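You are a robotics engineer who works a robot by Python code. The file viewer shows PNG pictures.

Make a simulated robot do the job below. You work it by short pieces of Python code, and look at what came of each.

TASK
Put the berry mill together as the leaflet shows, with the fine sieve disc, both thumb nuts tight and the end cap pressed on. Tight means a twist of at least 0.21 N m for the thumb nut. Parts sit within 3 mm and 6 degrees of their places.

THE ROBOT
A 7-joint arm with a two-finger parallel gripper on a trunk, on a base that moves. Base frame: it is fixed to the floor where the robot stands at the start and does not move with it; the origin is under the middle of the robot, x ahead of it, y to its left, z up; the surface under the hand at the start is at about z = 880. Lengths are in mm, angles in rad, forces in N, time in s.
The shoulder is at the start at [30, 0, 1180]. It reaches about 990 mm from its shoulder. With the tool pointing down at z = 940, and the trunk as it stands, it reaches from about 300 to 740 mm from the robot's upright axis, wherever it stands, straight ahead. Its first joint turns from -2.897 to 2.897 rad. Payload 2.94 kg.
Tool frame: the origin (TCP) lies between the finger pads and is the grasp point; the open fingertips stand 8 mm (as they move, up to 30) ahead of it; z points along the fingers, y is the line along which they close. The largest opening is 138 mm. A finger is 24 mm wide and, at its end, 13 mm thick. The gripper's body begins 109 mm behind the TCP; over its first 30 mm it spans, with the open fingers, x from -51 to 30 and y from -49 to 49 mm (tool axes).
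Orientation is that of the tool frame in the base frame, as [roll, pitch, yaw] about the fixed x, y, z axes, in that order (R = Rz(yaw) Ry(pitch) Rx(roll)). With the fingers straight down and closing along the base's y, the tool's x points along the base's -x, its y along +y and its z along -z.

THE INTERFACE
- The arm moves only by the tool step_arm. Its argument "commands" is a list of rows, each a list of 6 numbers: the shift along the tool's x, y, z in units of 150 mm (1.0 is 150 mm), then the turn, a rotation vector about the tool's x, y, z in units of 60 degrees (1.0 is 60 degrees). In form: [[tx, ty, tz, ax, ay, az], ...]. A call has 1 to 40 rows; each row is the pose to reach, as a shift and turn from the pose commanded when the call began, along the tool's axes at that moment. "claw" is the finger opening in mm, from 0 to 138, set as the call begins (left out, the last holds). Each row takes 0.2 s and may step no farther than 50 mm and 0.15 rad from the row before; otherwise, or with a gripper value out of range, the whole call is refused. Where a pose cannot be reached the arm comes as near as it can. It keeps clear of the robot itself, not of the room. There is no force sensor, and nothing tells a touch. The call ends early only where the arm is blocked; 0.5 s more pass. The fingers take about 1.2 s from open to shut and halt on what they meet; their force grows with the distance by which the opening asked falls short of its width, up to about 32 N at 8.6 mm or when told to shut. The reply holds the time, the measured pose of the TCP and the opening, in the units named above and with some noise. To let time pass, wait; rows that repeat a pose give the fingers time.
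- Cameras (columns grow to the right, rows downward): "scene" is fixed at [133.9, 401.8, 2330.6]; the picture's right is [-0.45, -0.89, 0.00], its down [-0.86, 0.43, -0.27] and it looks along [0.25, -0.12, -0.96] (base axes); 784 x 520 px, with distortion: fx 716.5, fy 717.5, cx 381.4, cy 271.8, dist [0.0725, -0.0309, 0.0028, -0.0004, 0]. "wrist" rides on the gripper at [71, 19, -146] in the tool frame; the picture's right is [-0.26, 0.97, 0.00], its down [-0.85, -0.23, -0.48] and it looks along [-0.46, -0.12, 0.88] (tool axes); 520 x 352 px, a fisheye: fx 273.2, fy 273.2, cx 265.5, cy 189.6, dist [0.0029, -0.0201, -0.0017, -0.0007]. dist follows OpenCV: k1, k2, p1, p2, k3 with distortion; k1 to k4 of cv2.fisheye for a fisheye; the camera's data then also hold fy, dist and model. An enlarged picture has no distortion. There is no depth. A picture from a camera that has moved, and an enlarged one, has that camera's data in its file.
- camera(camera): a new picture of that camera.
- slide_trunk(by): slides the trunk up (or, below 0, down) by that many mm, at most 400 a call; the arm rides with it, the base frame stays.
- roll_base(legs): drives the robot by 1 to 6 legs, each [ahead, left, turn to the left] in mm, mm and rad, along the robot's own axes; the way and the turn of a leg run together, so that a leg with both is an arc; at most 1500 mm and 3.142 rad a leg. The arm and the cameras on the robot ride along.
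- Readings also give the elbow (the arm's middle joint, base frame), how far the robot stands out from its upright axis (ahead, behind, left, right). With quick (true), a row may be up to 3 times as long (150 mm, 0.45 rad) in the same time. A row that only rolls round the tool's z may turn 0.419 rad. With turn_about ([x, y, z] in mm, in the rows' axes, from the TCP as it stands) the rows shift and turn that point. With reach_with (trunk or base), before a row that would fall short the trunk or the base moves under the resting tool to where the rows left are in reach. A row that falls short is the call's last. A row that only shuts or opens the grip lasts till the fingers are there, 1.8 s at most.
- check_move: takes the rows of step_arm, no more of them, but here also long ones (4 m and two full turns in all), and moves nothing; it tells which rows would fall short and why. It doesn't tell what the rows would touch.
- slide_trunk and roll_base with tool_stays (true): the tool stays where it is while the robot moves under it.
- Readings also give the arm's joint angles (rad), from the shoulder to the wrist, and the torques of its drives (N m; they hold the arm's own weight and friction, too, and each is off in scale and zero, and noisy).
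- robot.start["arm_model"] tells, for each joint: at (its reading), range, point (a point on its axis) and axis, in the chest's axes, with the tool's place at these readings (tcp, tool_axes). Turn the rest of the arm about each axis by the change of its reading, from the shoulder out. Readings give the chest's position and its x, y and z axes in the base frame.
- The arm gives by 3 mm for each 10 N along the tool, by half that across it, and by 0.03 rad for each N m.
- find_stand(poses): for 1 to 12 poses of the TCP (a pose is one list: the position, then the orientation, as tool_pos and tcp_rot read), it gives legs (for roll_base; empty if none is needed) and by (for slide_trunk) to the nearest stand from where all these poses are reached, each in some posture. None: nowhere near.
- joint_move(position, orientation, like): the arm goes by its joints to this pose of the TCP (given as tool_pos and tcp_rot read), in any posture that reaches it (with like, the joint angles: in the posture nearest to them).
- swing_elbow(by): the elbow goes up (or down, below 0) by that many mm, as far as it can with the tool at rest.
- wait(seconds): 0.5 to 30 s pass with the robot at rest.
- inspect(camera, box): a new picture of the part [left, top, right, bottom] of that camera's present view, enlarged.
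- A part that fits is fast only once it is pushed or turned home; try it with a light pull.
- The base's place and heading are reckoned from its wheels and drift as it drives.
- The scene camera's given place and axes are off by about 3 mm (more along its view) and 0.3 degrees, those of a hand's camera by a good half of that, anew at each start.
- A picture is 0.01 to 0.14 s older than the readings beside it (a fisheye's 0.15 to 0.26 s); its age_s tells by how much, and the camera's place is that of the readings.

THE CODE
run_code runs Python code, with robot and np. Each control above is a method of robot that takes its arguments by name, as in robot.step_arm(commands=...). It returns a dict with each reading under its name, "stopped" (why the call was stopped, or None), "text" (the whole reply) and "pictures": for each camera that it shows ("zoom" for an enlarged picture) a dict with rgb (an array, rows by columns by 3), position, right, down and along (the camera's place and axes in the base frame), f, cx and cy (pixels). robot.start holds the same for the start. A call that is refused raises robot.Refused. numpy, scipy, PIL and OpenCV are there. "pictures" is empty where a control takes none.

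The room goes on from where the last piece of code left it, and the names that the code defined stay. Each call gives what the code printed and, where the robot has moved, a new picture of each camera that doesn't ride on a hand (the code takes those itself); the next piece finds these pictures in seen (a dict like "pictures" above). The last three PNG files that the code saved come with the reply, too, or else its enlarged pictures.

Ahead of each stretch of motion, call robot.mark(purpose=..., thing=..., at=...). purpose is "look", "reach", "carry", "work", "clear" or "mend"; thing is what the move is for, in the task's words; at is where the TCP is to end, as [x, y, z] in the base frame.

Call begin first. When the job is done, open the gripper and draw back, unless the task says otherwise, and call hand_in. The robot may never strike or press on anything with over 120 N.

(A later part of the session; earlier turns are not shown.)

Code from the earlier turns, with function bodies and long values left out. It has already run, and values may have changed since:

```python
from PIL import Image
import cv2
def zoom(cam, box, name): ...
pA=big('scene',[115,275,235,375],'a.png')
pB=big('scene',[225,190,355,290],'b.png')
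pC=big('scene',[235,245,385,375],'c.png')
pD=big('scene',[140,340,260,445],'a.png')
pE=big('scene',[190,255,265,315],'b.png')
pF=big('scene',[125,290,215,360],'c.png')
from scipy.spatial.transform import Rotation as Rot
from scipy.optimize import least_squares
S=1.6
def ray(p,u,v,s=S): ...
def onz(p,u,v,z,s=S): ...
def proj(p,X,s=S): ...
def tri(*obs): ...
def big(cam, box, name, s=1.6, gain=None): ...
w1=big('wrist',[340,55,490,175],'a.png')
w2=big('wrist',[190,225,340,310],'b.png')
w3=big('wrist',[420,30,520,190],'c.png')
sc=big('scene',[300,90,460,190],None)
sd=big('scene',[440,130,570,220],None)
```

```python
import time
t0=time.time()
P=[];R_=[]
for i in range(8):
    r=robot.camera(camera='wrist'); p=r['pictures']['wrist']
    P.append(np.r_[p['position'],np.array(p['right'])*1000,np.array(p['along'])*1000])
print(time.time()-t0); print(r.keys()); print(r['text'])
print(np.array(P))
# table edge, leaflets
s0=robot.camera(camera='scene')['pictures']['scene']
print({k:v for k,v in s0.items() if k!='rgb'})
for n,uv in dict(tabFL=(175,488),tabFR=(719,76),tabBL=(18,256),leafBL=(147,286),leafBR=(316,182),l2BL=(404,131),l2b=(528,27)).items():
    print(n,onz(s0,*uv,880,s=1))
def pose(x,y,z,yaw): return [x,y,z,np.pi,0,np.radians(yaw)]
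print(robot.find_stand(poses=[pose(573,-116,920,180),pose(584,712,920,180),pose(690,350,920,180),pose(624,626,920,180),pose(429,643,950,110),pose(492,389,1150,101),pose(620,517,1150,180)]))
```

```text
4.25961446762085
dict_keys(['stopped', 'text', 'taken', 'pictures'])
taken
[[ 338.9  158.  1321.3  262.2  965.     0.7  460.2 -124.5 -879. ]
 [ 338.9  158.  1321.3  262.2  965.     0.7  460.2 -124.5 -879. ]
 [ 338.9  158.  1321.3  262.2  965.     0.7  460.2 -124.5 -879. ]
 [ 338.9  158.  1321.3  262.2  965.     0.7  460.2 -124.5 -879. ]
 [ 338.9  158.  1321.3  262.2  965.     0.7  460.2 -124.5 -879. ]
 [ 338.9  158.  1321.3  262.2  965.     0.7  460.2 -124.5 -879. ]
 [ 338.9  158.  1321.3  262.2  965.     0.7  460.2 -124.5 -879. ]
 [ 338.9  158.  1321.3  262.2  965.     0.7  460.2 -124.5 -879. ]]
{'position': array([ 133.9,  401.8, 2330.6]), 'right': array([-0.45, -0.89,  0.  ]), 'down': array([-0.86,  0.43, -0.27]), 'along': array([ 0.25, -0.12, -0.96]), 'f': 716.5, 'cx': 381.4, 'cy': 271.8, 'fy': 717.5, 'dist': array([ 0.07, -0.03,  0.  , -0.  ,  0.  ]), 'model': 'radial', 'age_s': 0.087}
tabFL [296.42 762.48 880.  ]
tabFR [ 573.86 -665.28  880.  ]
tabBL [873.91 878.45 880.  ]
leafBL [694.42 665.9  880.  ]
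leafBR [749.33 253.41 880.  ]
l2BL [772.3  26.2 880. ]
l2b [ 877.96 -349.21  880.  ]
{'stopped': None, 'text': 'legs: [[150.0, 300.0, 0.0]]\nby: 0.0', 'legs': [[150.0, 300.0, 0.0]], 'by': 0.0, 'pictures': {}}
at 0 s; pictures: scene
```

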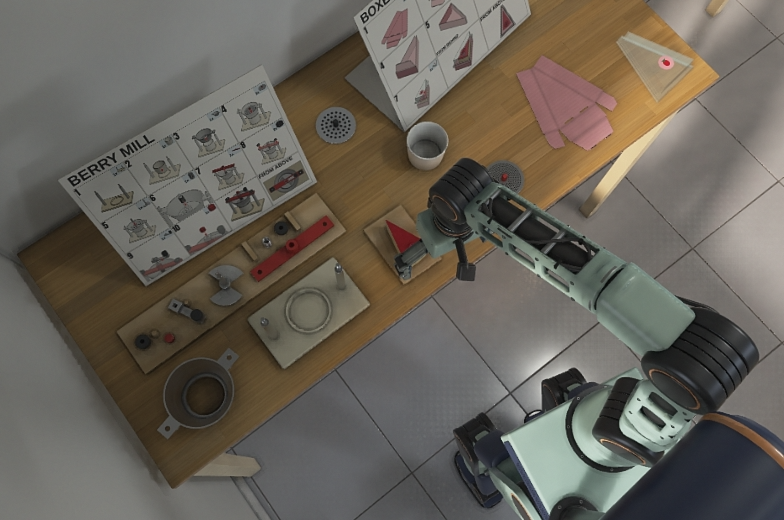

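```python
from scipy.ndimage import map_coordinates, gaussian_filter, gaussian_filter1d
from scipy.spatial.transform import Slerp
import pickle
# ---------- camera corrections
CAL={'w':np.zeros(6),'s':np.zeros(6)}
def Rc(p):
    R=np.stack([p['right'],p['down'],p['along']],1); U,_,V=np.linalg.svd(R); return U@V
def kind(p): return 's' if p['position'][2]>2000 else 'w'
def cpose(p,cal=None):
    cal=cal or CAL; k=kind(p); d=cal[k]; R=Rc(p)
    pos=np.array(p['position'])+R@d[:3]; R2=R@Rot.from_rotvec(d[3:]/1000).as_matrix()
    return pos,R2
def rays(p,uv,cal=None,s=S):
    uv=(np.atleast_2d(uv)+0.5)/s-0.5
    o,R=cpose(p,cal)
    d=np.stack([(uv[:,0]-p['cx'])/p['f'],(uv[:,1]-p['cy'])/p['f'],np.ones(len(uv))],1)@R.T
    return o,d/np.linalg.norm(d,axis=1,keepdims=True)
def ray(p,u,v,s=S):
    if 'dist' in p and np.any(p['dist']):
        uu=(u+0.5)/s-0.5; vv=(v+0.5)/s-0.5
        K=np.array([[p['f'],0,p['cx']],[0,p['fy'],p['cy']],[0,0,1.]])
        fn=cv2.fisheye.undistortPoints if p.get('model')=='fisheye' else cv2.undistortPoints
        x,y=fn(np.array([[[uu,vv]]],float),K,np.array(p['dist']))[0,0]
        o,R=cpose(p); d=R@np.array([x,y,1]); return o,d/np.linalg.norm(d)
    o,d=rays(p,[[u,v]],s=s); return o,d[0]
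def proj(p,X,s=S,cal=None):
    o,R=cpose(p,cal); c=(np.atleast_2d(X)-o)@R
    if 'dist' in p and np.any(p['dist']):
        K=np.array([[p['f'],0,p['cx']],[0,p['fy'],p['cy']],[0,0,1.]])
        fn=cv2.fisheye.projectPoints if p.get('model')=='fisheye' else cv2.projectPoints
        uv=fn(c.reshape(-1,1,3),np.zeros(3),np.zeros(3),K,np.array(p['dist']))[0][:,0]
    else:
        uv=np.stack([c[:,0]/c[:,2]*p['f']+p['cx'],c[:,1]/c[:,2]*p['f']+p['cy']],1)
    return (uv+0.5)*s-0.5
def circ(c,r,a=None):
    if a is None: a=np.linspace(0,2*np.pi,90,endpoint=False)
    return np.stack([c[0]+r*np.cos(a),c[1]+r*np.sin(a),np.full(len(a),c[2])],1)
def edge_search(p,uv,nrm,k=6,sign=0,thr=1.5,sig=1.2):
    if 'g' not in p: p['g']=np.stack([gaussian_filter(p['im'][...,i].astype(float),sig) for i in range(3)],0)
    t=np.arange(-k,k+.01,0.25); out=[]
    H,W=p['im'].shape[:2]
    for q,n in zip(uv,nrm):
        pts=q+t[:,None]*n
        if pts.min()<2 or pts[:,0].max()>W-3 or pts[:,1].max()>H-3: continue
        pr=np.stack([map_coordinates(p['g'][i],[pts[:,1],pts[:,0]],order=1) for i in range(3)],1)
        g=np.gradient(gaussian_filter1d(pr,2,axis=0,mode='nearest'),0.25,axis=0)
        m=np.linalg.norm(g,axis=1)/1.732 if sign==0 else sign*g.mean(1)
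        i=np.argmax(m)
        if 1<i<len(t)-2 and m[i]>thr: out.append(pts[i])
    return np.array(out).reshape(-1,2)
def ell_pts(p,e,k=6,sign=0,arc=(0,360),n=90,thr=1.5):
    # e: rough picture points on the outline (5 or more); returns refined edge points
    (cx,cy),(A,B),an=cv2.fitEllipseDirect(np.array(e,np.float32)); an=np.radians(an)
    M=np.array([[np.cos(an),-np.sin(an)],[np.sin(an),np.cos(an)]])
    a=np.linspace(0,2*np.pi,n,endpoint=False)
    q=np.stack([A/2*np.cos(a),B/2*np.sin(a)],1)@M.T; nr=np.stack([np.cos(a)/A,np.sin(a)/B],1)@M.T; nr/=np.linalg.norm(nr,axis=1,keepdims=True)
    ang=(np.degrees(np.arctan2(q[:,1],q[:,0]))-arc[0])%360; m=ang<=(arc[1]-arc[0])
    return edge_search(p,q[m]+[cx,cy],nr[m],k,sign,thr)
def circ_pts(p,c,r,k=6,sign=0,arc=(0,360),n=90,thr=1.5):
    # arc: angles in the picture (0 right, 90 down)
    a=np.linspace(0,2*np.pi,n,endpoint=False)
    uv=proj(p,circ(c,r,a)); tg=proj(p,circ(c,r,a+0.01))-uv
    nr=np.stack([tg[:,1],-tg[:,0]],1); nr/=np.linalg.norm(nr,axis=1,keepdims=True)
    cc=proj(p,c)[0]; nr*=np.sign(((uv-cc)*nr).sum(1))[:,None]
    ang=(np.degrees(np.arctan2((uv-cc)[:,1],(uv-cc)[:,0]))-arc[0])%360; m=ang<=(arc[1]-arc[0])
    return edge_search(p,uv[m],nr[m],k,sign,thr)
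def cres(p,uv,c,r,cal=None):
    o,d=rays(p,uv,cal); X=o+d*((c[2]-o[2])/d[:,2])[:,None]
    return np.hypot(X[:,0]-c[0],X[:,1]-c[1])-r
def fitc(obs,c0,r0,fix=''):
    x0=np.r_[c0,r0].astype(float); fr=[i for i,k in enumerate('xyzr') if k not in fix]
    def f(v):
        x=x0.copy(); x[fr]=v
        return np.concatenate([cres(p,uv,x[:3],x[3]) for p,uv in obs])
    s=least_squares(f,x0[fr],loss='cauchy',f_scale=0.15); x=x0.copy(); x[fr]=s.x
    return x,round(float(np.median(np.abs(s.fun))),3),len(s.fun)
def autoc(p,c,r,fix='z',ks=(10,4),sign=0,arc=(0,360),thr=1.5):
    x=np.r_[c,r].astype(float)
    for k in ks:
        uv=circ_pts(p,x[:3],x[3],k,sign,arc,thr=thr); x,e,n=fitc([(p,uv)],x[:3],x[3],fix)
    return x,uv,e
def show(p,name,pts=(),circs=(),pts3=(),crop=None,sc_=1):
    im=p['im'].copy()
    if sc_!=1: im=cv2.resize(im,None,fx=sc_,fy=sc_,interpolation=cv2.INTER_CUBIC)
    T=lambda q:tuple(int(round(((v+.5)*sc_-.5)*16)) for v in q)
    for x in circs:
        for q in proj(p,circ(x[:3],x[3])): cv2.circle(im,T(q),14,(0,255,255),-1,cv2.LINE_AA,4)
    for uv in pts:
        for q in np.atleast_2d(uv): cv2.circle(im,T(q),14,(0,255,0),-1,cv2.LINE_AA,4)
    for X in pts3:
        for q in proj(p,X): cv2.circle(im,T(q),24,(255,0,255),-1,cv2.LINE_AA,4)
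    if crop: im=im[crop[1]*sc_:crop[3]*sc_,crop[0]*sc_:crop[2]*sc_]
    if name: Image.fromarray(im).save(name)
    return im
for p in (pA,pB,pC,pD,pE,pF):
    a=p['rgb'].astype(float); g=min(2.5,235/np.percentile(a,99))
    p['im']=cv2.resize(np.clip(a*g,0,255).astype('uint8'),None,fx=S,fy=S,interpolation=cv2.INTER_CUBIC)
OB={}
def add(name,p,uv): OB.setdefault(name,[]).append((p,np.array(uv,float)))
u1=ell_pts(sc,[(836,412),(1161,420),(996,271),(1000,567),(880,318),(1112,527)],k=5,sign=-1,arc=(150,390))
u2=ell_pts(w2,[(146,430),(384,440),(262,350),(270,521),(180,375),(350,497)],k=5,sign=-1)
print(fitc([(sc,u1)],(699,6,955),40,'z'),fitc([(w2,u2)],(699,6,955),40,'z'))
u3=ell_pts(sc,[(848,525),(875,600),(930,643),(990,652),(1060,635),(1110,590),(985,405)],k=6,arc=(30,170))
print(fitc([(sc,u3)],(699,6,880),40,'z'))
u4=ell_pts(w2,[(197,278),(230,250),(278,239),(330,252),(370,290),(280,375)],k=5,arc=(205,340))
print(fitc([(w2,u4)],(699,6,880),40,'z'))
show(sc,'a.png',[u1,u3]); show(w2,'b.png',[u2,u4])
```

```text
(array([698.24,  11.7 , 955.  ,  43.68]), 0.029, 61) (array([695.89,   2.58, 955.  ,  43.7 ]), 0.095, 90)
(array([701.25,   9.73, 880.  ,  38.03]), 0.045, 33)
(array([702.38,   0.09, 880.  ,  38.6 ]), 0.037, 31)
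at 0 s; pictures: a.png, b.png
```

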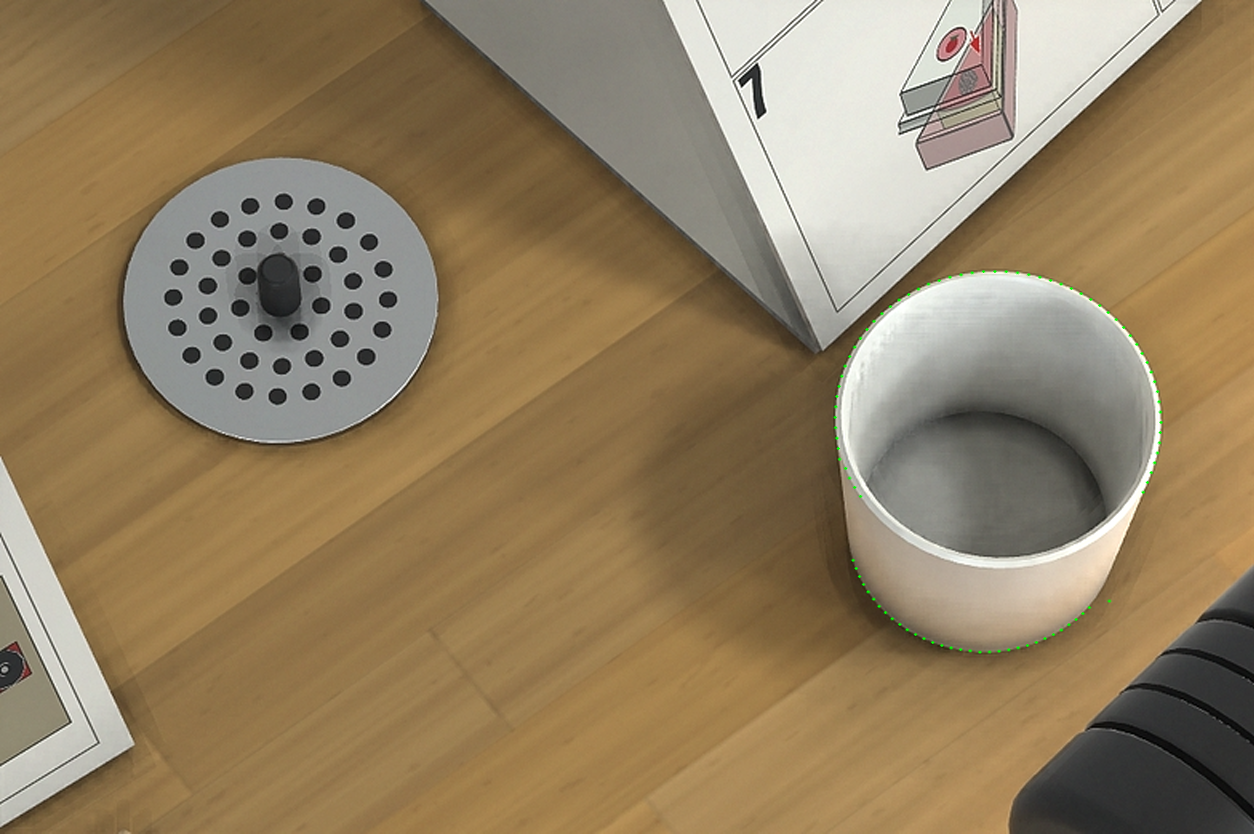

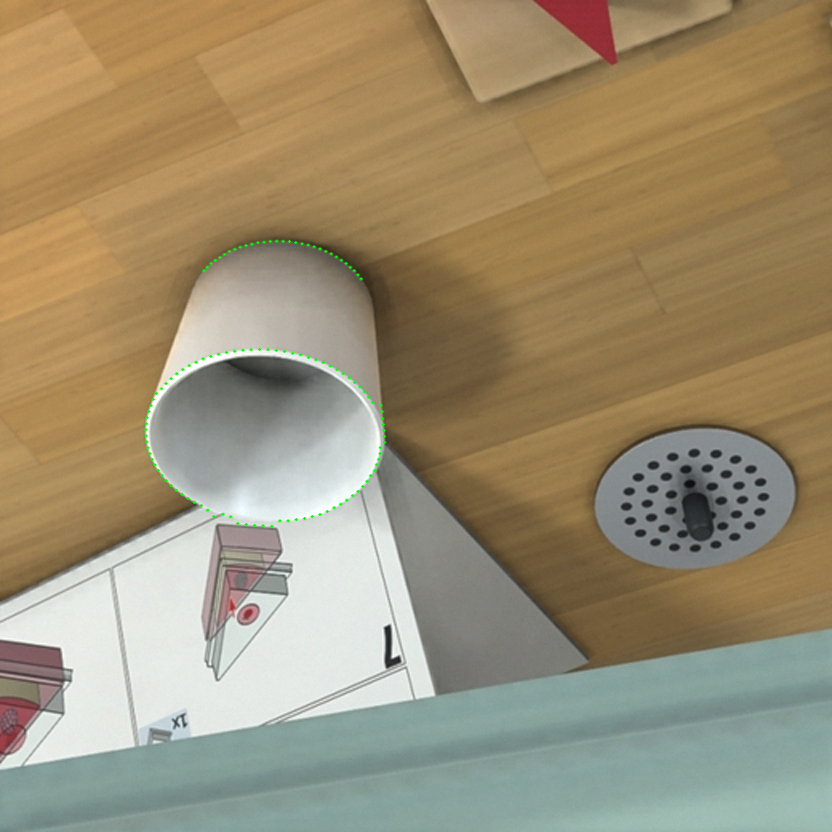

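```python
def Rt(yaw,tilt=None):
    R=Rot.from_euler('xyz',[np.pi,0,np.radians(yaw)])
    return R if tilt is None else Rot.from_rotvec(tilt)*R
CMD={'p':np.array([410.1,137.5,1176.0]),'yaw':180.0,'tilt':np.zeros(3)}
LOG=[]; LAST=dict(robot.start)
def plan(wps,v=200,w=35,blend=40,acc=0.45):
    # wps: rows of x,y,z,yaw[,speed]; a smooth path from the commanded pose
    pts=[np.r_[CMD['p'],CMD['yaw']]]+[np.array(q[:4],float) for q in wps]
    vs=[(q[4] if len(q)>4 else v) for q in wps]
    D=[];V=[]
    def seg(a,b,sp,c=None):
        for t in np.linspace(0,1,60,endpoint=False):
            D.append(a+(b-a)*t if c is None else (1-t)**2*a+2*t*(1-t)*c+t*t*b); V.append(sp)
    cur=pts[0]
    for i in range(1,len(pts)):
        if i==len(pts)-1: seg(cur,pts[i],vs[i-1]); break
        l0=np.linalg.norm((pts[i]-pts[i-1])[:3]); l1=np.linalg.norm((pts[i+1]-pts[i])[:3])
        b=min(blend,l0*.5,l1*.5)
        a=pts[i]+(pts[i-1]-pts[i])*b/max(l0,1e-6); c=pts[i]+(pts[i+1]-pts[i])*b/max(l1,1e-6)
        seg(cur,a,vs[i-1]); seg(a,c,(vs[i-1]+vs[i])/2,pts[i]); cur=c
    D.append(pts[-1]); D=np.array(D); V=np.array(V)
    dl=np.linalg.norm(np.diff(D[:,:3],axis=0),axis=1); da=np.abs(np.diff(D[:,3]))
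    dt=np.maximum(dl/V,da/w)+1e-9; T=np.r_[0,np.cumsum(dt)]; Tt=T[-1]
    ta=min(acc,Tt); n=max(2,int(np.ceil((Tt+ta)/0.2))); tt=np.linspace(0,Tt+ta,n+1)[1:]
    s=np.where(tt<ta,tt**2/(2*ta),np.where(tt>Tt,Tt-(Tt+ta-tt)**2/(2*ta),tt-ta/2))
    return np.stack([np.interp(s,T,D[:,i]) for i in range(4)],1)
def torows(Q,tilts):
    R0=Rt(CMD['yaw'],CMD['tilt']); rows=[]
    for q,tl in zip(Q,tilts):
        d=R0.inv().apply(q[:3]-CMD['p']); rv=(R0.inv()*Rt(q[3],tl)).as_rotvec()
        rows.append([float(x) for x in np.r_[d/150,rv/np.radians(60)]])
    return rows
def note(r,quiet=False):
    global LAST
    LAST=r; LOG.append((dict(CMD),{k:v for k,v in r.items() if k!='pictures'}))
    if not quiet:
        e=(Rot.from_euler('xyz',r['tcp_rot'])*Rt(CMD['yaw'],CMD['tilt']).inv()).as_rotvec()*1000
        print('t',r['t'],'stop',r['stopped'],'cmd',CMD['p'],round(CMD['yaw'],1),'| pos-cmd',np.array(r['tool_pos'])-CMD['p'],'rot err mrad',e.round(0),'w',r['width'])
        print('   q',r['joint angles'],'tau',r['joint torques'])
def send(Q,claw=None,tilt=None,quiet=False):
    t1=CMD['tilt'] if tilt is None else np.array(tilt,float)
    tl=[CMD['tilt']+(t1-CMD['tilt'])*(i+1)/len(Q) for i in range(len(Q))]
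    for i in range(0,len(Q),40):
        kw={} if (claw is None or i>0) else {'claw':float(claw)}
        r=robot.step_arm(commands=torows(Q[i:i+40],tl[i:i+40]),**kw)
        j=min(i+40,len(Q))-1
        CMD.update(p=Q[j][:3].copy(),yaw=float(Q[j][3]),tilt=tl[j].copy())
        if r['stopped']: print('STOPPED',r['text']); break
    note(r,quiet); return r
def go(*wps,claw=None,tilt=None,quiet=False,**kw): return send(plan(wps,**kw),claw,tilt,quiet)
def chk(*wps,**kw):
    Q=plan(wps,**kw); Q=Q[np.unique(np.linspace(0,len(Q)-1,min(40,len(Q))).round().astype(int))]
    r=robot.check_move(commands=torows(Q,[CMD['tilt']]*len(Q))); print(r['text']); return r
def grip(w): return send(np.array([np.r_[CMD['p'],CMD['yaw']]]),claw=w)
def wpic(name=None):
    p=robot.camera(camera='wrist')['pictures']['wrist']
    a=p['rgb'].astype(float); g=min(2.5,235/np.percentile(a,99))
    p['im']=cv2.resize(np.clip(a*g,0,255).astype('uint8'),None,fx=S,fy=S,interpolation=cv2.INTER_CUBIC)
    if name: Image.fromarray(p['im']).save(name)
    return p
def look(cam,X,half,name=None,full=None):
    full=full or (wpic() if cam=='wrist' else s0)
    u,v=proj(full,X,s=1)[0]; W,H=(520,352) if cam=='wrist' else (784,520)
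    hx=half*(1.5 if cam=='scene' else 1)
    u=np.clip(u,hx,W-hx); v=np.clip(v,half,H-half)
    return big(cam,[round(u-hx),round(v-half),round(u+hx),round(v+half)],name)
W0=wpic()
chk((696,5,1010,205))
robot.mark(purpose='reach',thing='cup',at=[696,5,1010])
r=go((660,20,1080,202),(696,5,1010,205),claw=112)
print(r['pictures'].keys())
W1=wpic('a.png'); print(W1['position'])
c1=look('wrist',[700,5,930],75,'b.png',W1)
```

```text
every row is in reach
t 2.8 stop None cmd [ 696.    5. 1010.] 205.0 | pos-cmd [ 1.1  0.  -1.4] rot err mrad [-0. -1.  1.] w 112.0
   q [-0.08, 1.0, -0.176, 0.866, 0.155, 1.286, -0.497] tau [-0.16, -30.8, -1.42, -7.68, -0.13, -0.09, 0.17]
dict_keys([])
[ 624.5   -6.4 1155.3]
at 3 s; pictures: scene, a.png, b.png
```

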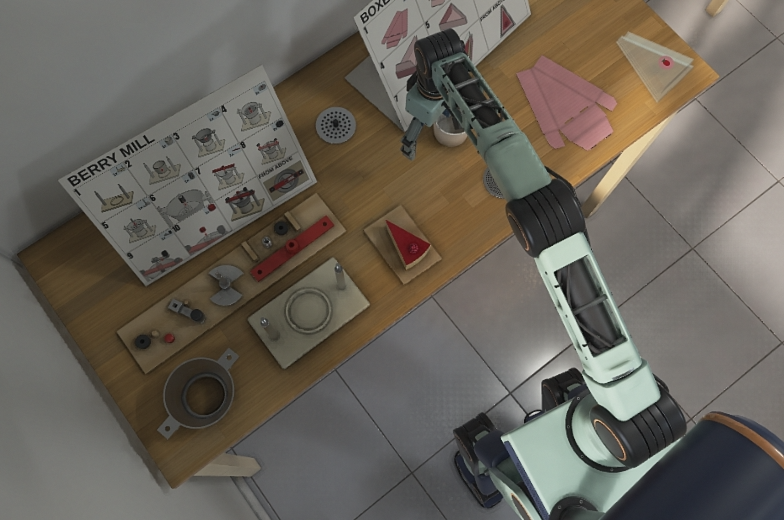

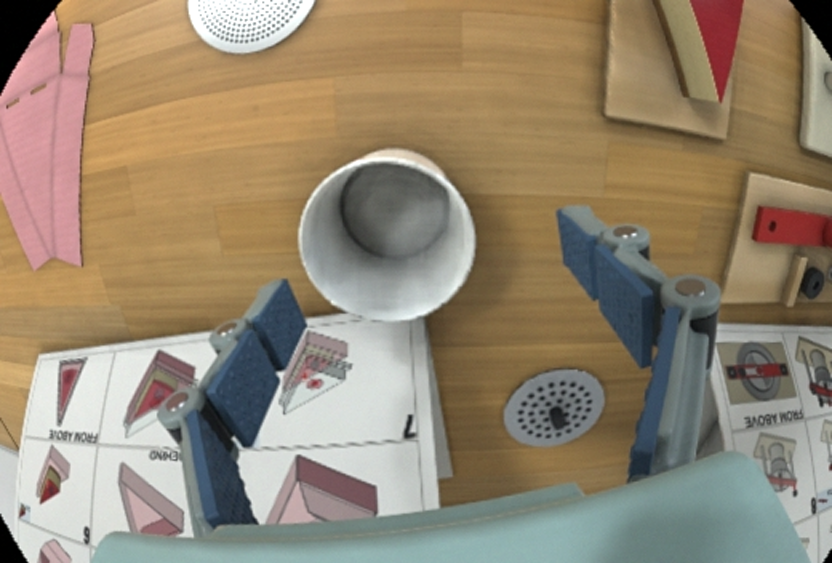

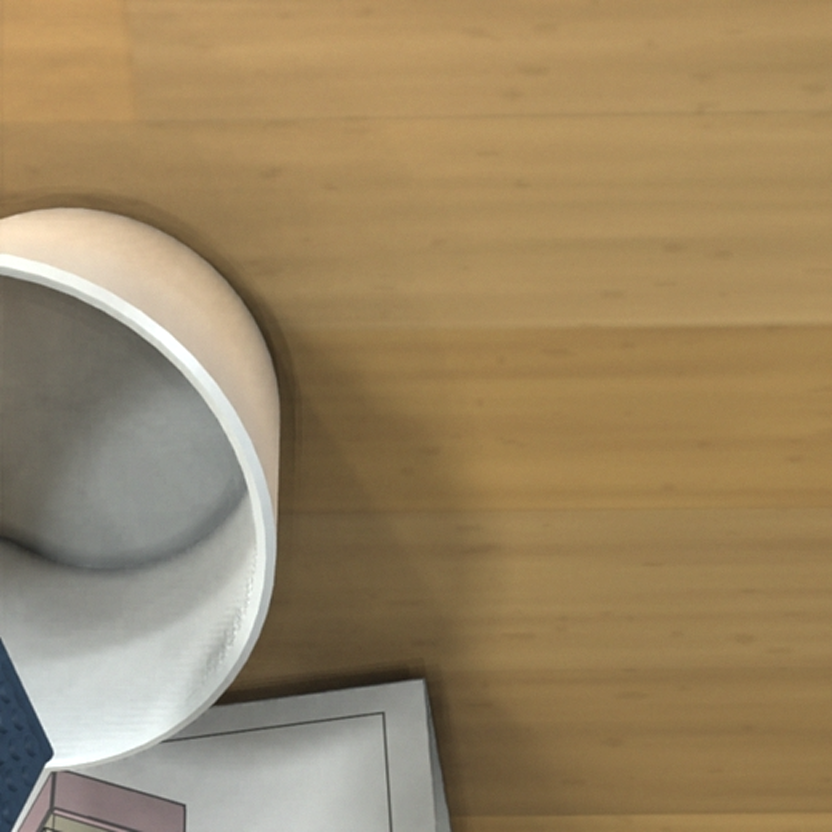

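```python
s1=robot.camera(camera='scene')['pictures']['scene']
d=np.abs(s1['rgb'].astype(int)-s0['rgb'].astype(int)).sum(2)
Image.fromarray(np.clip(d*2,0,255).astype('uint8')).resize((1176,780)).save('a.png')
sc2=big('scene',[380,90,540,200],'b.png')
c1=big('wrist',[175,75,315,215],'c.png')
```

```text
at 3 s; pictures: a.png, b.png, c.png
```

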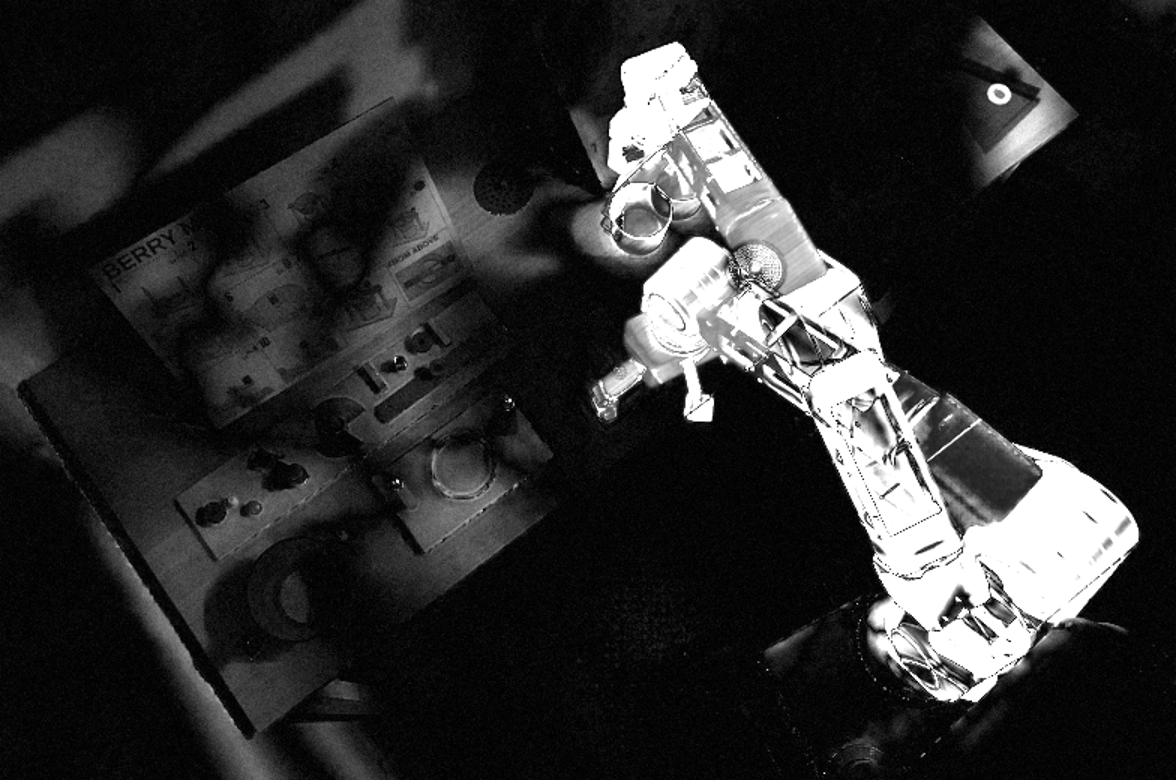

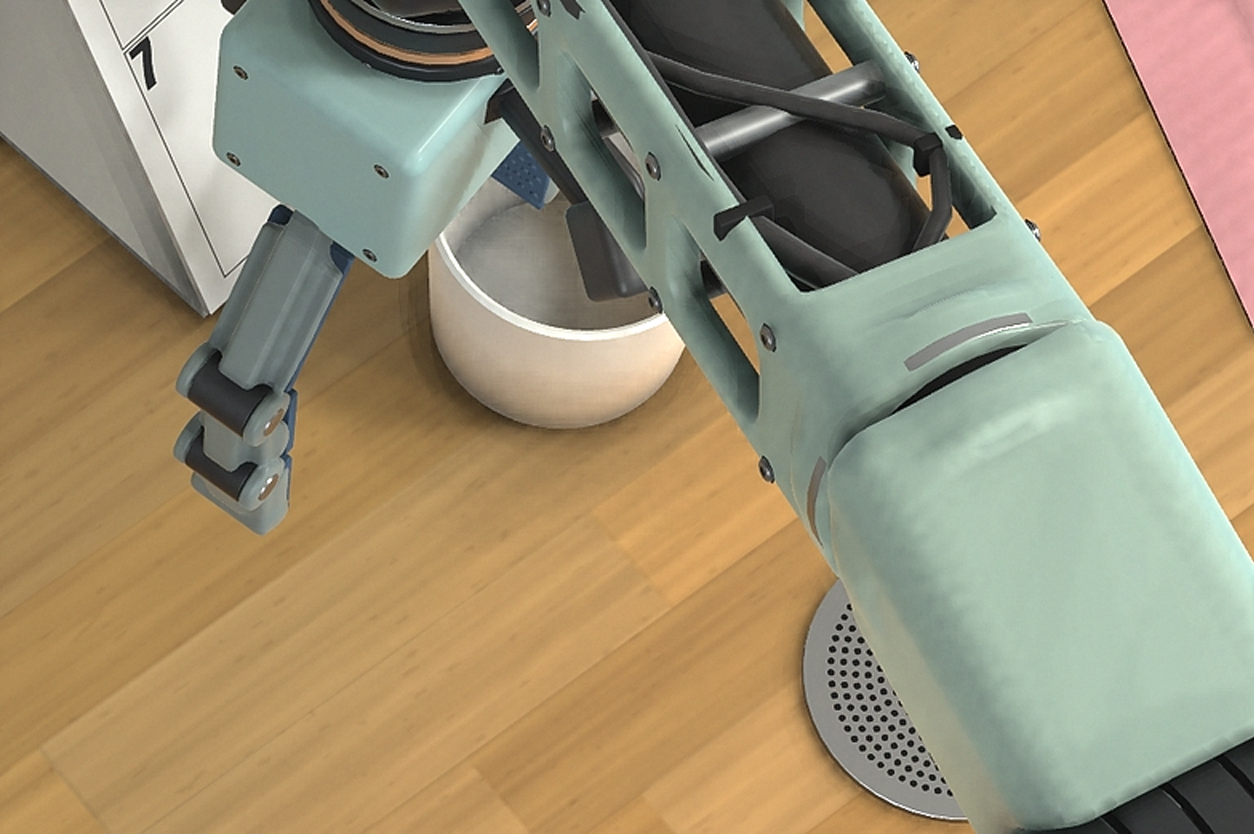

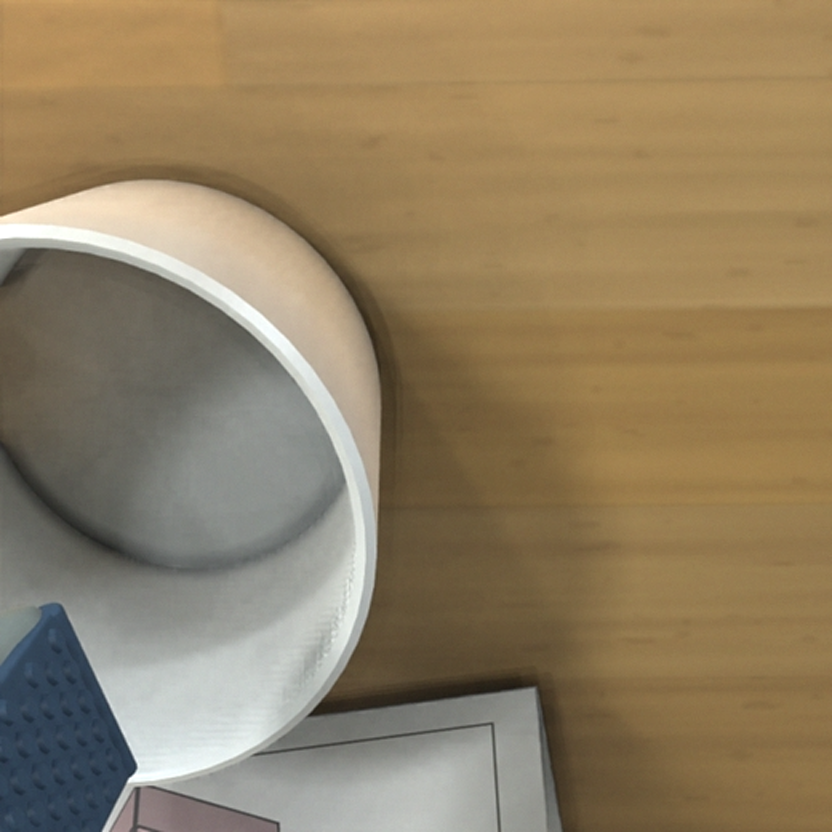

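```python
W1=wpic('a.png')
c1=big('wrist',[105,85,255,235],'b.png')
print(W1['position'],W1['age_s'])
c2=big('wrist',[300,215,390,295],'c.png')
```

```text
[ 624.4   -6.3 1155.4] 0.192
at 3 s; pictures: a.png, b.png, c.png
```

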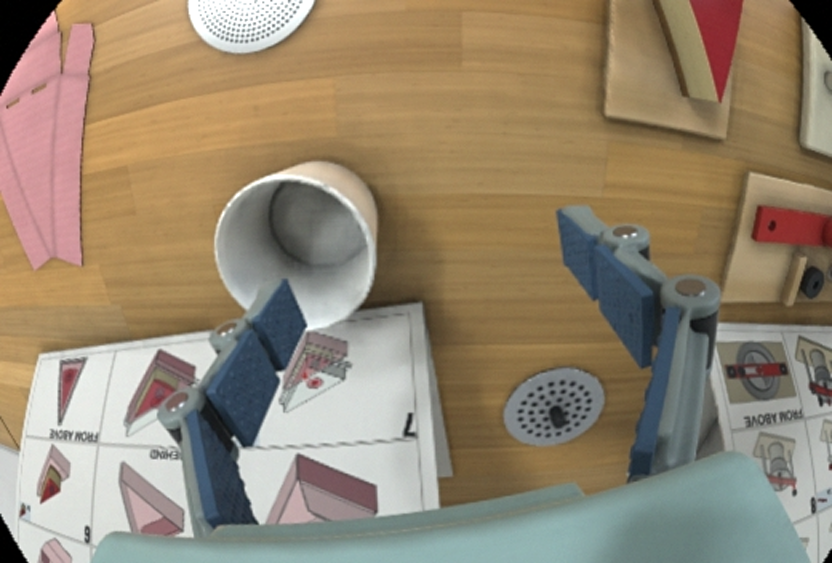

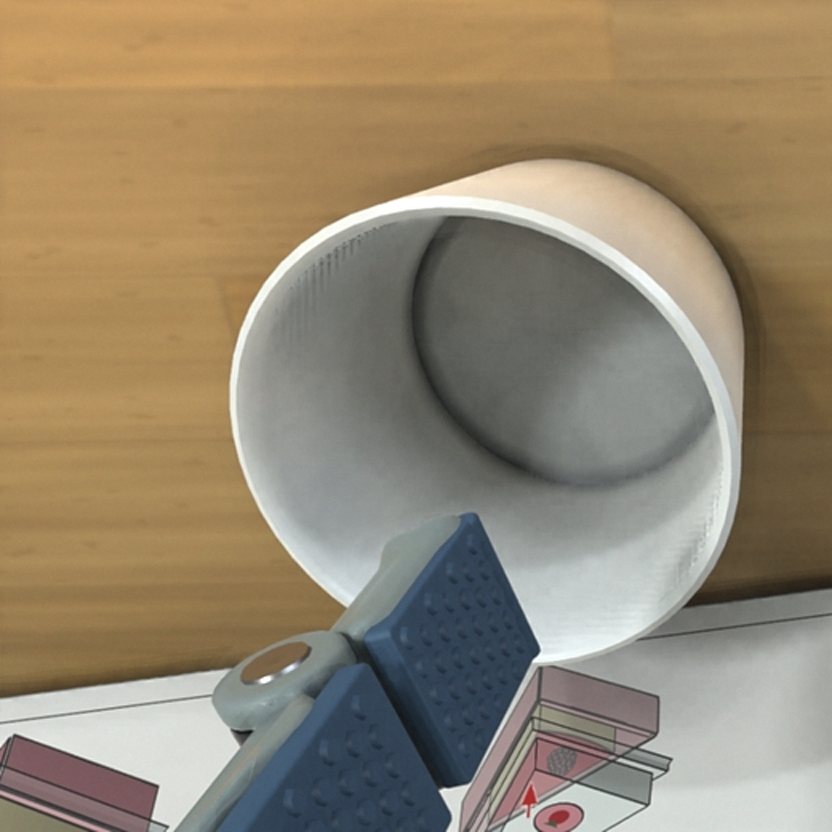

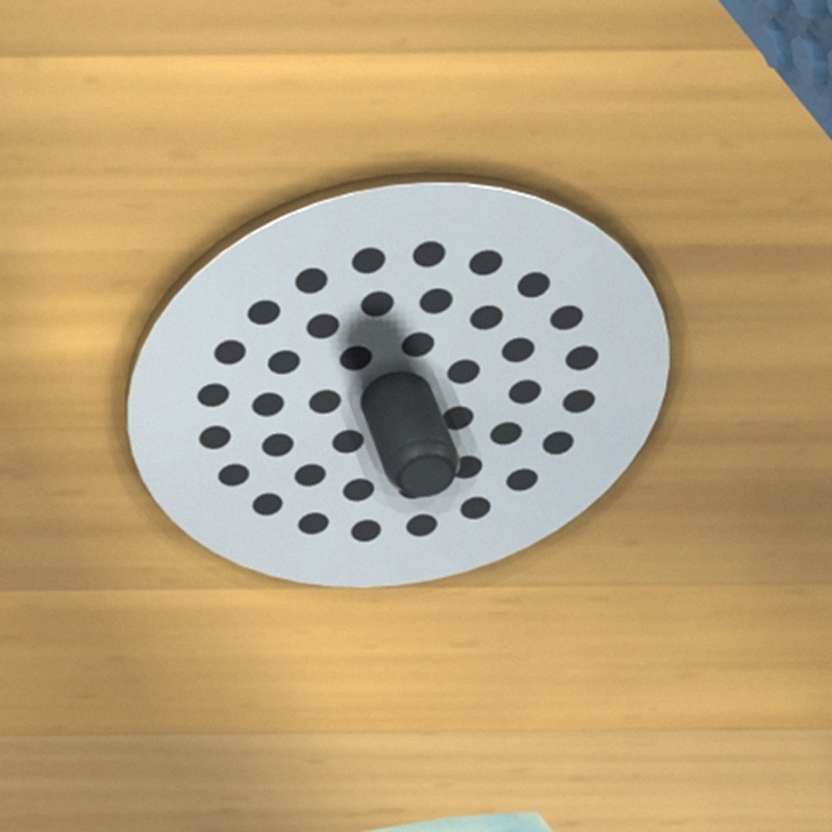

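```python
def tile(cam,box):
    p=robot.inspect(camera=cam,box=[int(b) for b in box])['pictures']['zoom']
    a=p['rgb'].astype(float); g=min(2.5,235/np.percentile(a,99))
    p['im']=cv2.resize(np.clip(a*g,0,255).astype('uint8'),None,fx=S,fy=S,interpolation=cv2.INTER_CUBIC); return p
def scene_tiles():
    T=[]
    for v in range(60,470,70):
        for u in range(20,560,110):
            X=onz(s0,u+65,v+43,880,s=1); dep=(X[0]-296)*0.9816+(X[1]-762)*0.1908
            if -50<dep<560 and X[1]<850: T.append(tile('scene',[u,v,u+132,v+88]))
    return T
def wrist_tiles():
    return [tile('wrist',[u,v,u+120,v+120]) for v in (0,95,190) for u in (20,110,200,290,380)]
def ortho(p,X,half,res):
    g=np.arange(-half,half+1e-6,res); xx,yy=np.meshgrid(g,g)
    P=np.stack([X[0]+xx.ravel(),X[1]+yy.ravel(),np.full(xx.size,X[2])],1)
    cs=proj(p,P[[0,len(g)-1,-len(g),-1]],s=1); H,W=p['rgb'].shape[:2]
    if cs.min()<1 or cs[:,0].max()>W-2 or cs[:,1].max()>H-2 or (X-p['position'])@p['along']<50: return None
    uv=proj(p,P,s=1).astype(np.float32)
    if 'lg' not in p: p['lg']=np.log(cv2.GaussianBlur(p['rgb'].astype(np.float32).mean(2),(0,0),0.8)+5)
    o=cv2.remap(p['lg'],uv[:,0].reshape(xx.shape),uv[:,1].reshape(xx.shape),cv2.INTER_LINEAR)
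    o=cv2.GaussianBlur(o,(0,0),0.5/res)-cv2.GaussianBlur(o,(0,0),2.0/res)
    return o
def match(pa,pb,X,half=13,srch=12,res=0.4):
    half=round(half/res)*res; srch=round(srch/res)*res
    a=ortho(pa,X,half,res)
    if a is None: return None
    b=ortho(pb,X,half+srch,res)
    if b is None: return None
    if a.std()>0.012: return None
    c=cv2.matchTemplate(b,a,cv2.TM_CCOEFF_NORMED); i,j=np.unravel_index(c.argmax(),c.shape)
    if min(i,j)<2 or max(i,j)>c.shape[0]-3: return None
    c2=c.copy(); k=int(2.5/res); c2[max(0,i-k):i+k+1,max(0,j-k):j+k+1]=-1
    dy=(c[i-1,j]-c[i+1,j])/(2*(c[i-1,j]-2*c[i,j]+c[i+1,j])); dx=(c[i,j-1]-c[i,j+1])/(2*(c[i,j-1]-2*c[i,j]+c[i,j+1]))
    n=(c.shape[0]-1)/2
    return np.array([(j+dx-n)*res,(i+dy-n)*res,0]),c[i,j],c2.max()
def matchall(WT,ST,zt=880,step=16,srch=12,minc=0.55,gap=0.06):
    M=[]
    G=np.array([[x,y,zt] for x in np.arange(300,900,step) for y in np.arange(-250,850,step)],float)
    def inside(p,m):
        uv=proj(p,G,s=1); H,W=p['rgb'].shape[:2]
        return np.minimum.reduce([uv[:,0],uv[:,1],W-uv[:,0],H-uv[:,1]])*np.sign((G-p['position'])@p['along'])
    sI=np.stack([inside(p,0) for p in ST]); wI=np.stack([inside(p,0) for p in WT])
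    for i,X in enumerate(G):
        a=wI[:,i].argmax(); b=sI[:,i].argmax()
        if wI[a,i]<5 or sI[b,i]<5: continue
        m=match(WT[a],ST[b],X,srch=srch)
        if m and m[1]>minc and m[1]-m[2]>gap: M.append((WT[a],proj(WT[a],X)[0],ST[b],proj(ST[b],X+m[0])[0],X,m[0],m[1]))
    return M
t0=time.time()
ST1=scene_tiles(); WT1=wrist_tiles(); print(len(ST1),time.time()-t0)
M1=matchall(WT1,ST1); print(len(M1),time.time()-t0)
for m in M1[::max(1,len(M1)//40)]: print(m[4],m[5],round(float(m[6]),2))
M0=matchall([w1,w2,w3],ST1); print(len(M0))
for m in M0[::max(1,len(M0)//20)]: print(m[4],m[5],round(float(m[6]),2))
Image.fromarray(s1['rgb']).resize((200,130)).save('a.png')
```

```text
20 25.52783489227295
58 28.66452431678772
[412. 214. 880.] [5.15 3.8  0.  ] 0.71
[428. 166. 880.] [4.93 5.54 0.  ] 0.89
[428. 182. 880.] [4.89 5.3  0.  ] 0.85
[444.  70. 880.] [4.78 7.42 0.  ] 0.9
[444.  86. 880.] [4.72 6.72 0.  ] 0.82
[460.  54. 880.] [4.42 7.81 0.  ] 0.83
[476.  38. 880.] [4.08 8.57 0.  ] 0.91
[476. 230. 880.] [3.91 3.92 0.  ] 0.67
[508.  54. 880.] [3.46 7.88 0.  ] 0.84
[508.  70. 880.] [3.07 8.45 0.  ] 0.82
[540. 230. 880.] [2.42 4.65 0.  ] 0.9
[540. 262. 880.] [2.02 6.18 0.  ] 0.63
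[572. -58. 880.] [2.41 9.79 0.  ] 0.87
[588. -10. 880.] [1.62 9.55 0.  ] 0.83
[588.  22. 880.] [1.62 8.9  0.  ] 0.87
[620. -42. 880.] [ 1.17 10.29  0.  ] 0.89
[620.   6. 880.] [1.22 9.   0.  ] 0.89
[620.  22. 880.] [1.13 8.69 0.  ] 0.87
[620.  54. 880.] [1.1  8.38 0.  ] 0.86
[ 636. -234.  880.] [2.8  7.12 0.  ] 0.83
[636. -10. 880.] [0.79 9.65 0.  ] 0.88
[636.   6. 880.] [0.63 9.05 0.  ] 0.88
[636.  22. 880.] [0.51 9.32 0.  ] 0.87
[636.  38. 880.] [0.54 8.85 0.  ] 0.88
[636.  54. 880.] [0.68 8.29 0.  ] 0.93
[636.  70. 880.] [0.75 7.63 0.  ] 0.94
[636.  86. 880.] [0.73 7.42 0.  ] 0.93
[636. 118. 880.] [0.38 7.12 0.  ] 0.72
[652. -58. 880.] [ 0.51 10.82  0.  ] 0.78
[652. -42. 880.] [ 0.46 10.56  0.  ] 0.86
[652. -10. 880.] [ 0.42 10.05  0.  ] 0.75
[652.   6. 880.] [0.42 9.33 0.  ] 0.89
[652.  22. 880.] [0.35 9.05 0.  ] 0.93
[652.  38. 880.] [0.42 8.49 0.  ] 0.91
[652.  54. 880.] [0.45 8.82 0.  ] 0.92
[652.  86. 880.] [0.46 7.97 0.  ] 0.92
[652. 102. 880.] [0.44 7.37 0.  ] 0.93
[652. 118. 880.] [0.22 7.05 0.  ] 0.93
[652. 134. 880.] [0.21 6.72 0.  ] 0.9
[668. -26. 880.] [0.3  9.92 0.  ] 0.88
[668. -10. 880.] [0.29 9.12 0.  ] 0.83
[668.  38. 880.] [0.01 8.77 0.  ] 0.95
[668.  54. 880.] [0.01 8.66 0.  ] 0.91
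[684. 214. 880.] [-0.5   5.24  0.  ] 0.9
[684. 230. 880.] [-0.41  4.16  0.  ] 0.55
[700.  54. 880.] [-0.75 10.22  0.  ] 0.84
[700. 214. 880.] [-0.45  5.12  0.  ] 0.77
[716.   6. 880.] [ 2.77 -8.57  0.  ] 0.64
[716.  70. 880.] [-0.78  8.2   0.  ] 0.9
[732.  70. 880.] [-1.16  8.8   0.  ] 0.9
[748.  70. 880.] [-1.25  8.32  0.  ] 0.89
[748.  86. 880.] [-1.3   7.88  0.  ] 0.95
[764.  86. 880.] [-1.62  8.06  0.  ] 0.93
[780.  54. 880.] [-1.91  9.24  0.  ] 0.84
[ 796. -202.  880.] [  3.28 -10.29   0.  ] 0.65
[ 812. -202.  880.] [ 2.73 -9.26  0.  ] 0.77
[892.  86. 880.] [-4.    8.55  0.  ] 0.85
[892. 214. 880.] [-4.35  6.47  0.  ] 0.7
69
[332. 710. 880.] [ 1.27 -1.04  0.  ] 0.74
[348. 710. 880.] [ 1.17 -0.49  0.  ] 0.72
[396. 502. 880.] [ 2.49 -6.81  0.  ] 0.65
[428. 166. 880.] [2.43 7.06 0.  ] 0.67
[428. 518. 880.] [0.79 1.22 0.  ] 0.85
[444. 518. 880.] [0.37 2.38 0.  ] 0.73
[492. 294. 880.] [0.15 1.65 0.  ] 0.79
[556. 262. 880.] [-0.25 10.05  0.  ] 0.73
[588. -26. 880.] [1.31 9.34 0.  ] 0.87
[588.  22. 880.] [1.   8.74 0.  ] 0.83
[620.   6. 880.] [0.76 9.02 0.  ] 0.84
[620. 694. 880.] [ -6.12 -11.19   0.  ] 0.63
[636.  22. 880.] [0.44 8.8  0.  ] 0.79
[652. -58. 880.] [0.78 9.88 0.  ] 0.83
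[652. 102. 880.] [0.03 8.1  0.  ] 0.92
[668.  54. 880.] [0.   7.92 0.  ] 0.73
[684. 150. 880.] [-0.65  7.8   0.  ] 0.88
[700. 102. 880.] [-0.48  8.34  0.  ] 0.84
[700. 214. 880.] [-1.18  7.06  0.  ] 0.9
[716. 182. 880.] [-1.22  7.39  0.  ] 0.83
[748.  86. 880.] [-0.81  8.88  0.  ] 0.81
[764. 150. 880.] [-1.48  8.59  0.  ] 0.86
[844.  86. 880.] [-2.21 11.32  0.  ] 0.81
at 3 s; pictures: a.png
```

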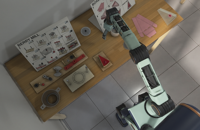

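```python
def pk(M):
    # pack matches: camera-frame rays and nominal poses
    def cr(p,uv):
        uv=(uv+0.5)/S-0.5; return [(uv[0]-p['cx'])/p['f'],(uv[1]-p['cy'])/p['f'],1]
    return dict(dw=np.array([cr(m[0],m[1]) for m in M]),ow=np.array([m[0]['position'] for m in M]),Rw=np.array([Rc(m[0]) for m in M]),
                ds=np.array([cr(m[2],m[3]) for m in M]),os=np.array(M[0][2]['position']),Rs=Rc(M[0][2]))
def hit(o,d,z): return o+d*((z-o[...,2])/d[:,2])[:,None]
def ba(sets,verbose=True,sp=0.3,sr=0.7):
    # sets: (matches, frame) ; frame 0 before the drive, 1 after
    K=[pk(M) for M,f in sets]; n=len(K)
    def parts(x):
        w=x[:6]; s=x[6:12]; zt=880+x[12]; fr=x[13:19]; out=[]
        for i,k in enumerate(K):
            e=x[19+6*i:25+6*i]
            ow=k['ow']+k['Rw']@w[:3]+e[:3]
            dw=Rot.from_rotvec(e[3:]/1000).apply(np.einsum('nij,nj->ni',k['Rw'],Rot.from_rotvec(w[3:]/1000).apply(k['dw'])))
            os_=k['os']+k['Rs']@s[:3]; ds=Rot.from_rotvec(s[3:]/1000).apply(k['ds'])@k['Rs'].T
            A=hit(ow,dw,zt); B=hit(os_,ds,zt)
            if sets[i][1]==1: B=Rot.from_rotvec([0,0,fr[2]/1000]).apply(B-[500,390,0])+[500+fr[0],390+fr[1],0]
            out.append((A-B)[:,:2])
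        return out
    def f(x):
        r=np.concatenate(parts(x))/0.25; q=(r**2).sum(1)+1e-12
        r=r*np.sqrt(np.log1p(q)/q)[:,None]*0.7
        pri=np.r_[x[:3]/1.5,x[3:6]/3,x[6:8]/3,x[8]/6,x[9:12]/5,x[12]/3,x[13:19]/30,(x[19:].reshape(n,6)/[sp,sp,sp,sr,sr,sr]).ravel()]
        return np.r_[r.ravel(),pri]
    global X0
    x0=np.zeros(19+6*n); x0[:19]=X0[:19]
    s=least_squares(f,x0); x=s.x; X0=x
    sd=np.sqrt(np.diag(np.linalg.inv(s.jac.T@s.jac)))
    if verbose:
        print('wrist',x[:6],'sd',sd[:6]); print('scene',x[6:12],'sd',sd[6:12]); print('zt',880+x[12],sd[12],'frame',x[13:16])
        for i,r in enumerate(parts(x)):
            d=np.linalg.norm(r,axis=1); print(i,len(d),'inl',(d<0.7).sum(),'med',np.median(d).round(2),'pose err',x[19+6*i:25+6*i])
    return x
X0=np.zeros(19)
# rough start by a plain robust fit
def rough(sets):
    global X0
    K=[pk(M) for M,f in sets]
    def f(x):
        out=[]
        for k in K:
            A=hit(k['ow'],np.einsum('nij,nj->ni',k['Rw'],k['dw']),880+x[6])
            B=hit(k['os']+k['Rs']@x[:3],Rot.from_rotvec(x[3:6]/1000).apply(k['ds'])@k['Rs'].T,880+x[6]); out.append((A-B)[:,:2].ravel())
        return np.r_[np.concatenate(out),x/5]
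    s=least_squares(f,np.zeros(7),loss='soft_l1'); X0[6:13]=s.x
rough([(M0,0),(M1,0)])
x=ba([(M0,0),(M1,0)])
CAL['w']=x[:6].copy(); CAL['s']=x[6:12].copy(); ZT=880+x[12]
M1=matchall(WT1,ST1,zt=ZT,step=12,srch=4,minc=0.6,gap=0.03); M0=matchall([w1,w2,w3],ST1,zt=ZT,step=12,srch=4,minc=0.6,gap=0.03)
x=ba([(M0,0),(M1,0)])
CAL['w']=x[:6].copy(); CAL['s']=x[6:12].copy(); ZT=880+x[12]
print('cup before',fitc([(sc,u1),(w2,u2)],(699,6,950),43.7), fitc([(sc,u3),(w2,u4)],(699,6,880),39))
u5=ell_pts(c1,[(230,395),(440,196),(741,470),(560,665),(290,258),(650,275),(270,530)],k=6,arc=(110,400))
print('cup now',fitc([(c1,u5)],(700,-40,950),43.9,'r'))
show(c1,'a.png',[u5])
```

```text
wrist [ 1.98  0.83  1.55 -1.71 -1.57 -1.06] sd [1.22 1.21 1.3  0.76 1.16 1.78]
scene [ 1.82  1.59 -6.92  3.5   2.37  2.61] sd [2.22 2.16 2.58 1.39 1.49 1.88]
zt 882.6882501685417 1.4518986718157494 frame [-0. -0. -0.]
0 69 inl 50 med 0.25 pose err [ 0.17 -0.08  0.25 -0.13 -0.19  0.51]
1 58 inl 50 med 0.26 pose err [-0.15  0.09 -0.29 -0.05  0.12 -0.5 ]
wrist [ 2.38  0.89  1.7  -1.97 -1.37 -1.21] sd [1.17 1.19 1.29 0.62 0.96 1.61]
scene [ 0.54  0.56 -6.41  2.91  3.05  2.41] sd [1.65 1.62 2.4  0.91 0.97 1.71]
zt 882.9286454054368 1.4248894705634287 frame [ 0. -0. -0.]
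0 246 inl 200 med 0.36 pose err [ 0.22 -0.13  0.34 -0.27  0.14  0.29]
1 223 inl 186 med 0.28 pose err [-0.2   0.13 -0.39  0.23 -0.13 -0.27]
cup before (array([701.53,   2.59, 951.86,  44.1 ]), 0.068, 151) (array([701.62,   2.65, 883.81,  38.02]), 0.049, 64)
cup now (array([719.95, -56.96, 954.05,  43.9 ]), 0.021, 72)
at 3 s; pictures: a.png
```

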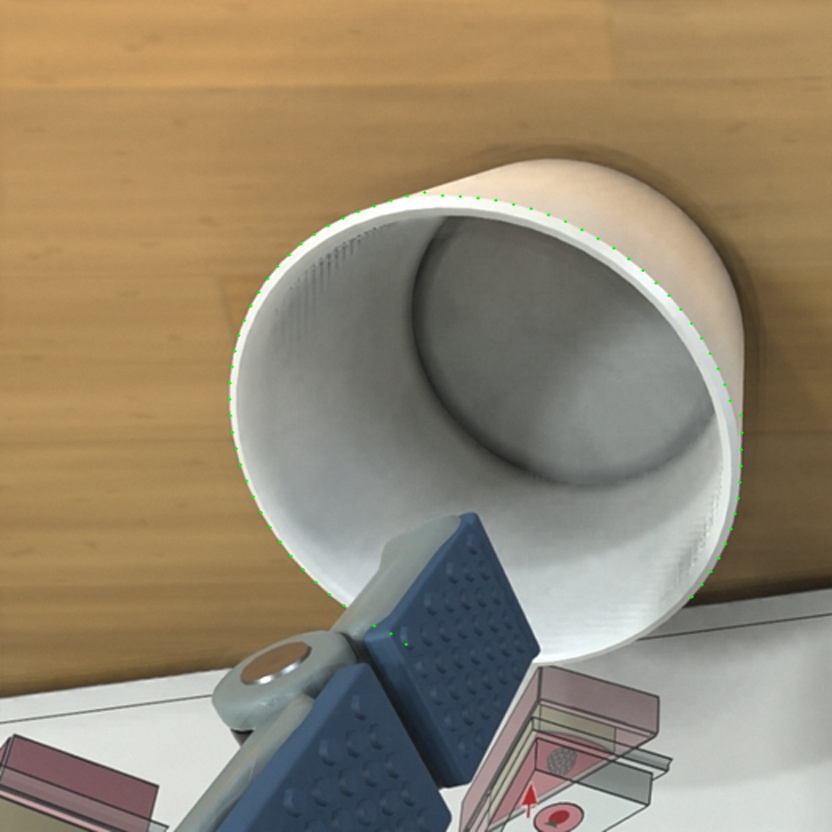

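```python
f1=big('wrist',[135,165,205,240],'a.png')
f2=big('wrist',[335,120,405,195],'b.png')
chk((718,-54,985,200),(720,-57,945,200))
```

```text
every row is in reach
at 3 s; pictures: scene, a.png, b.png
```

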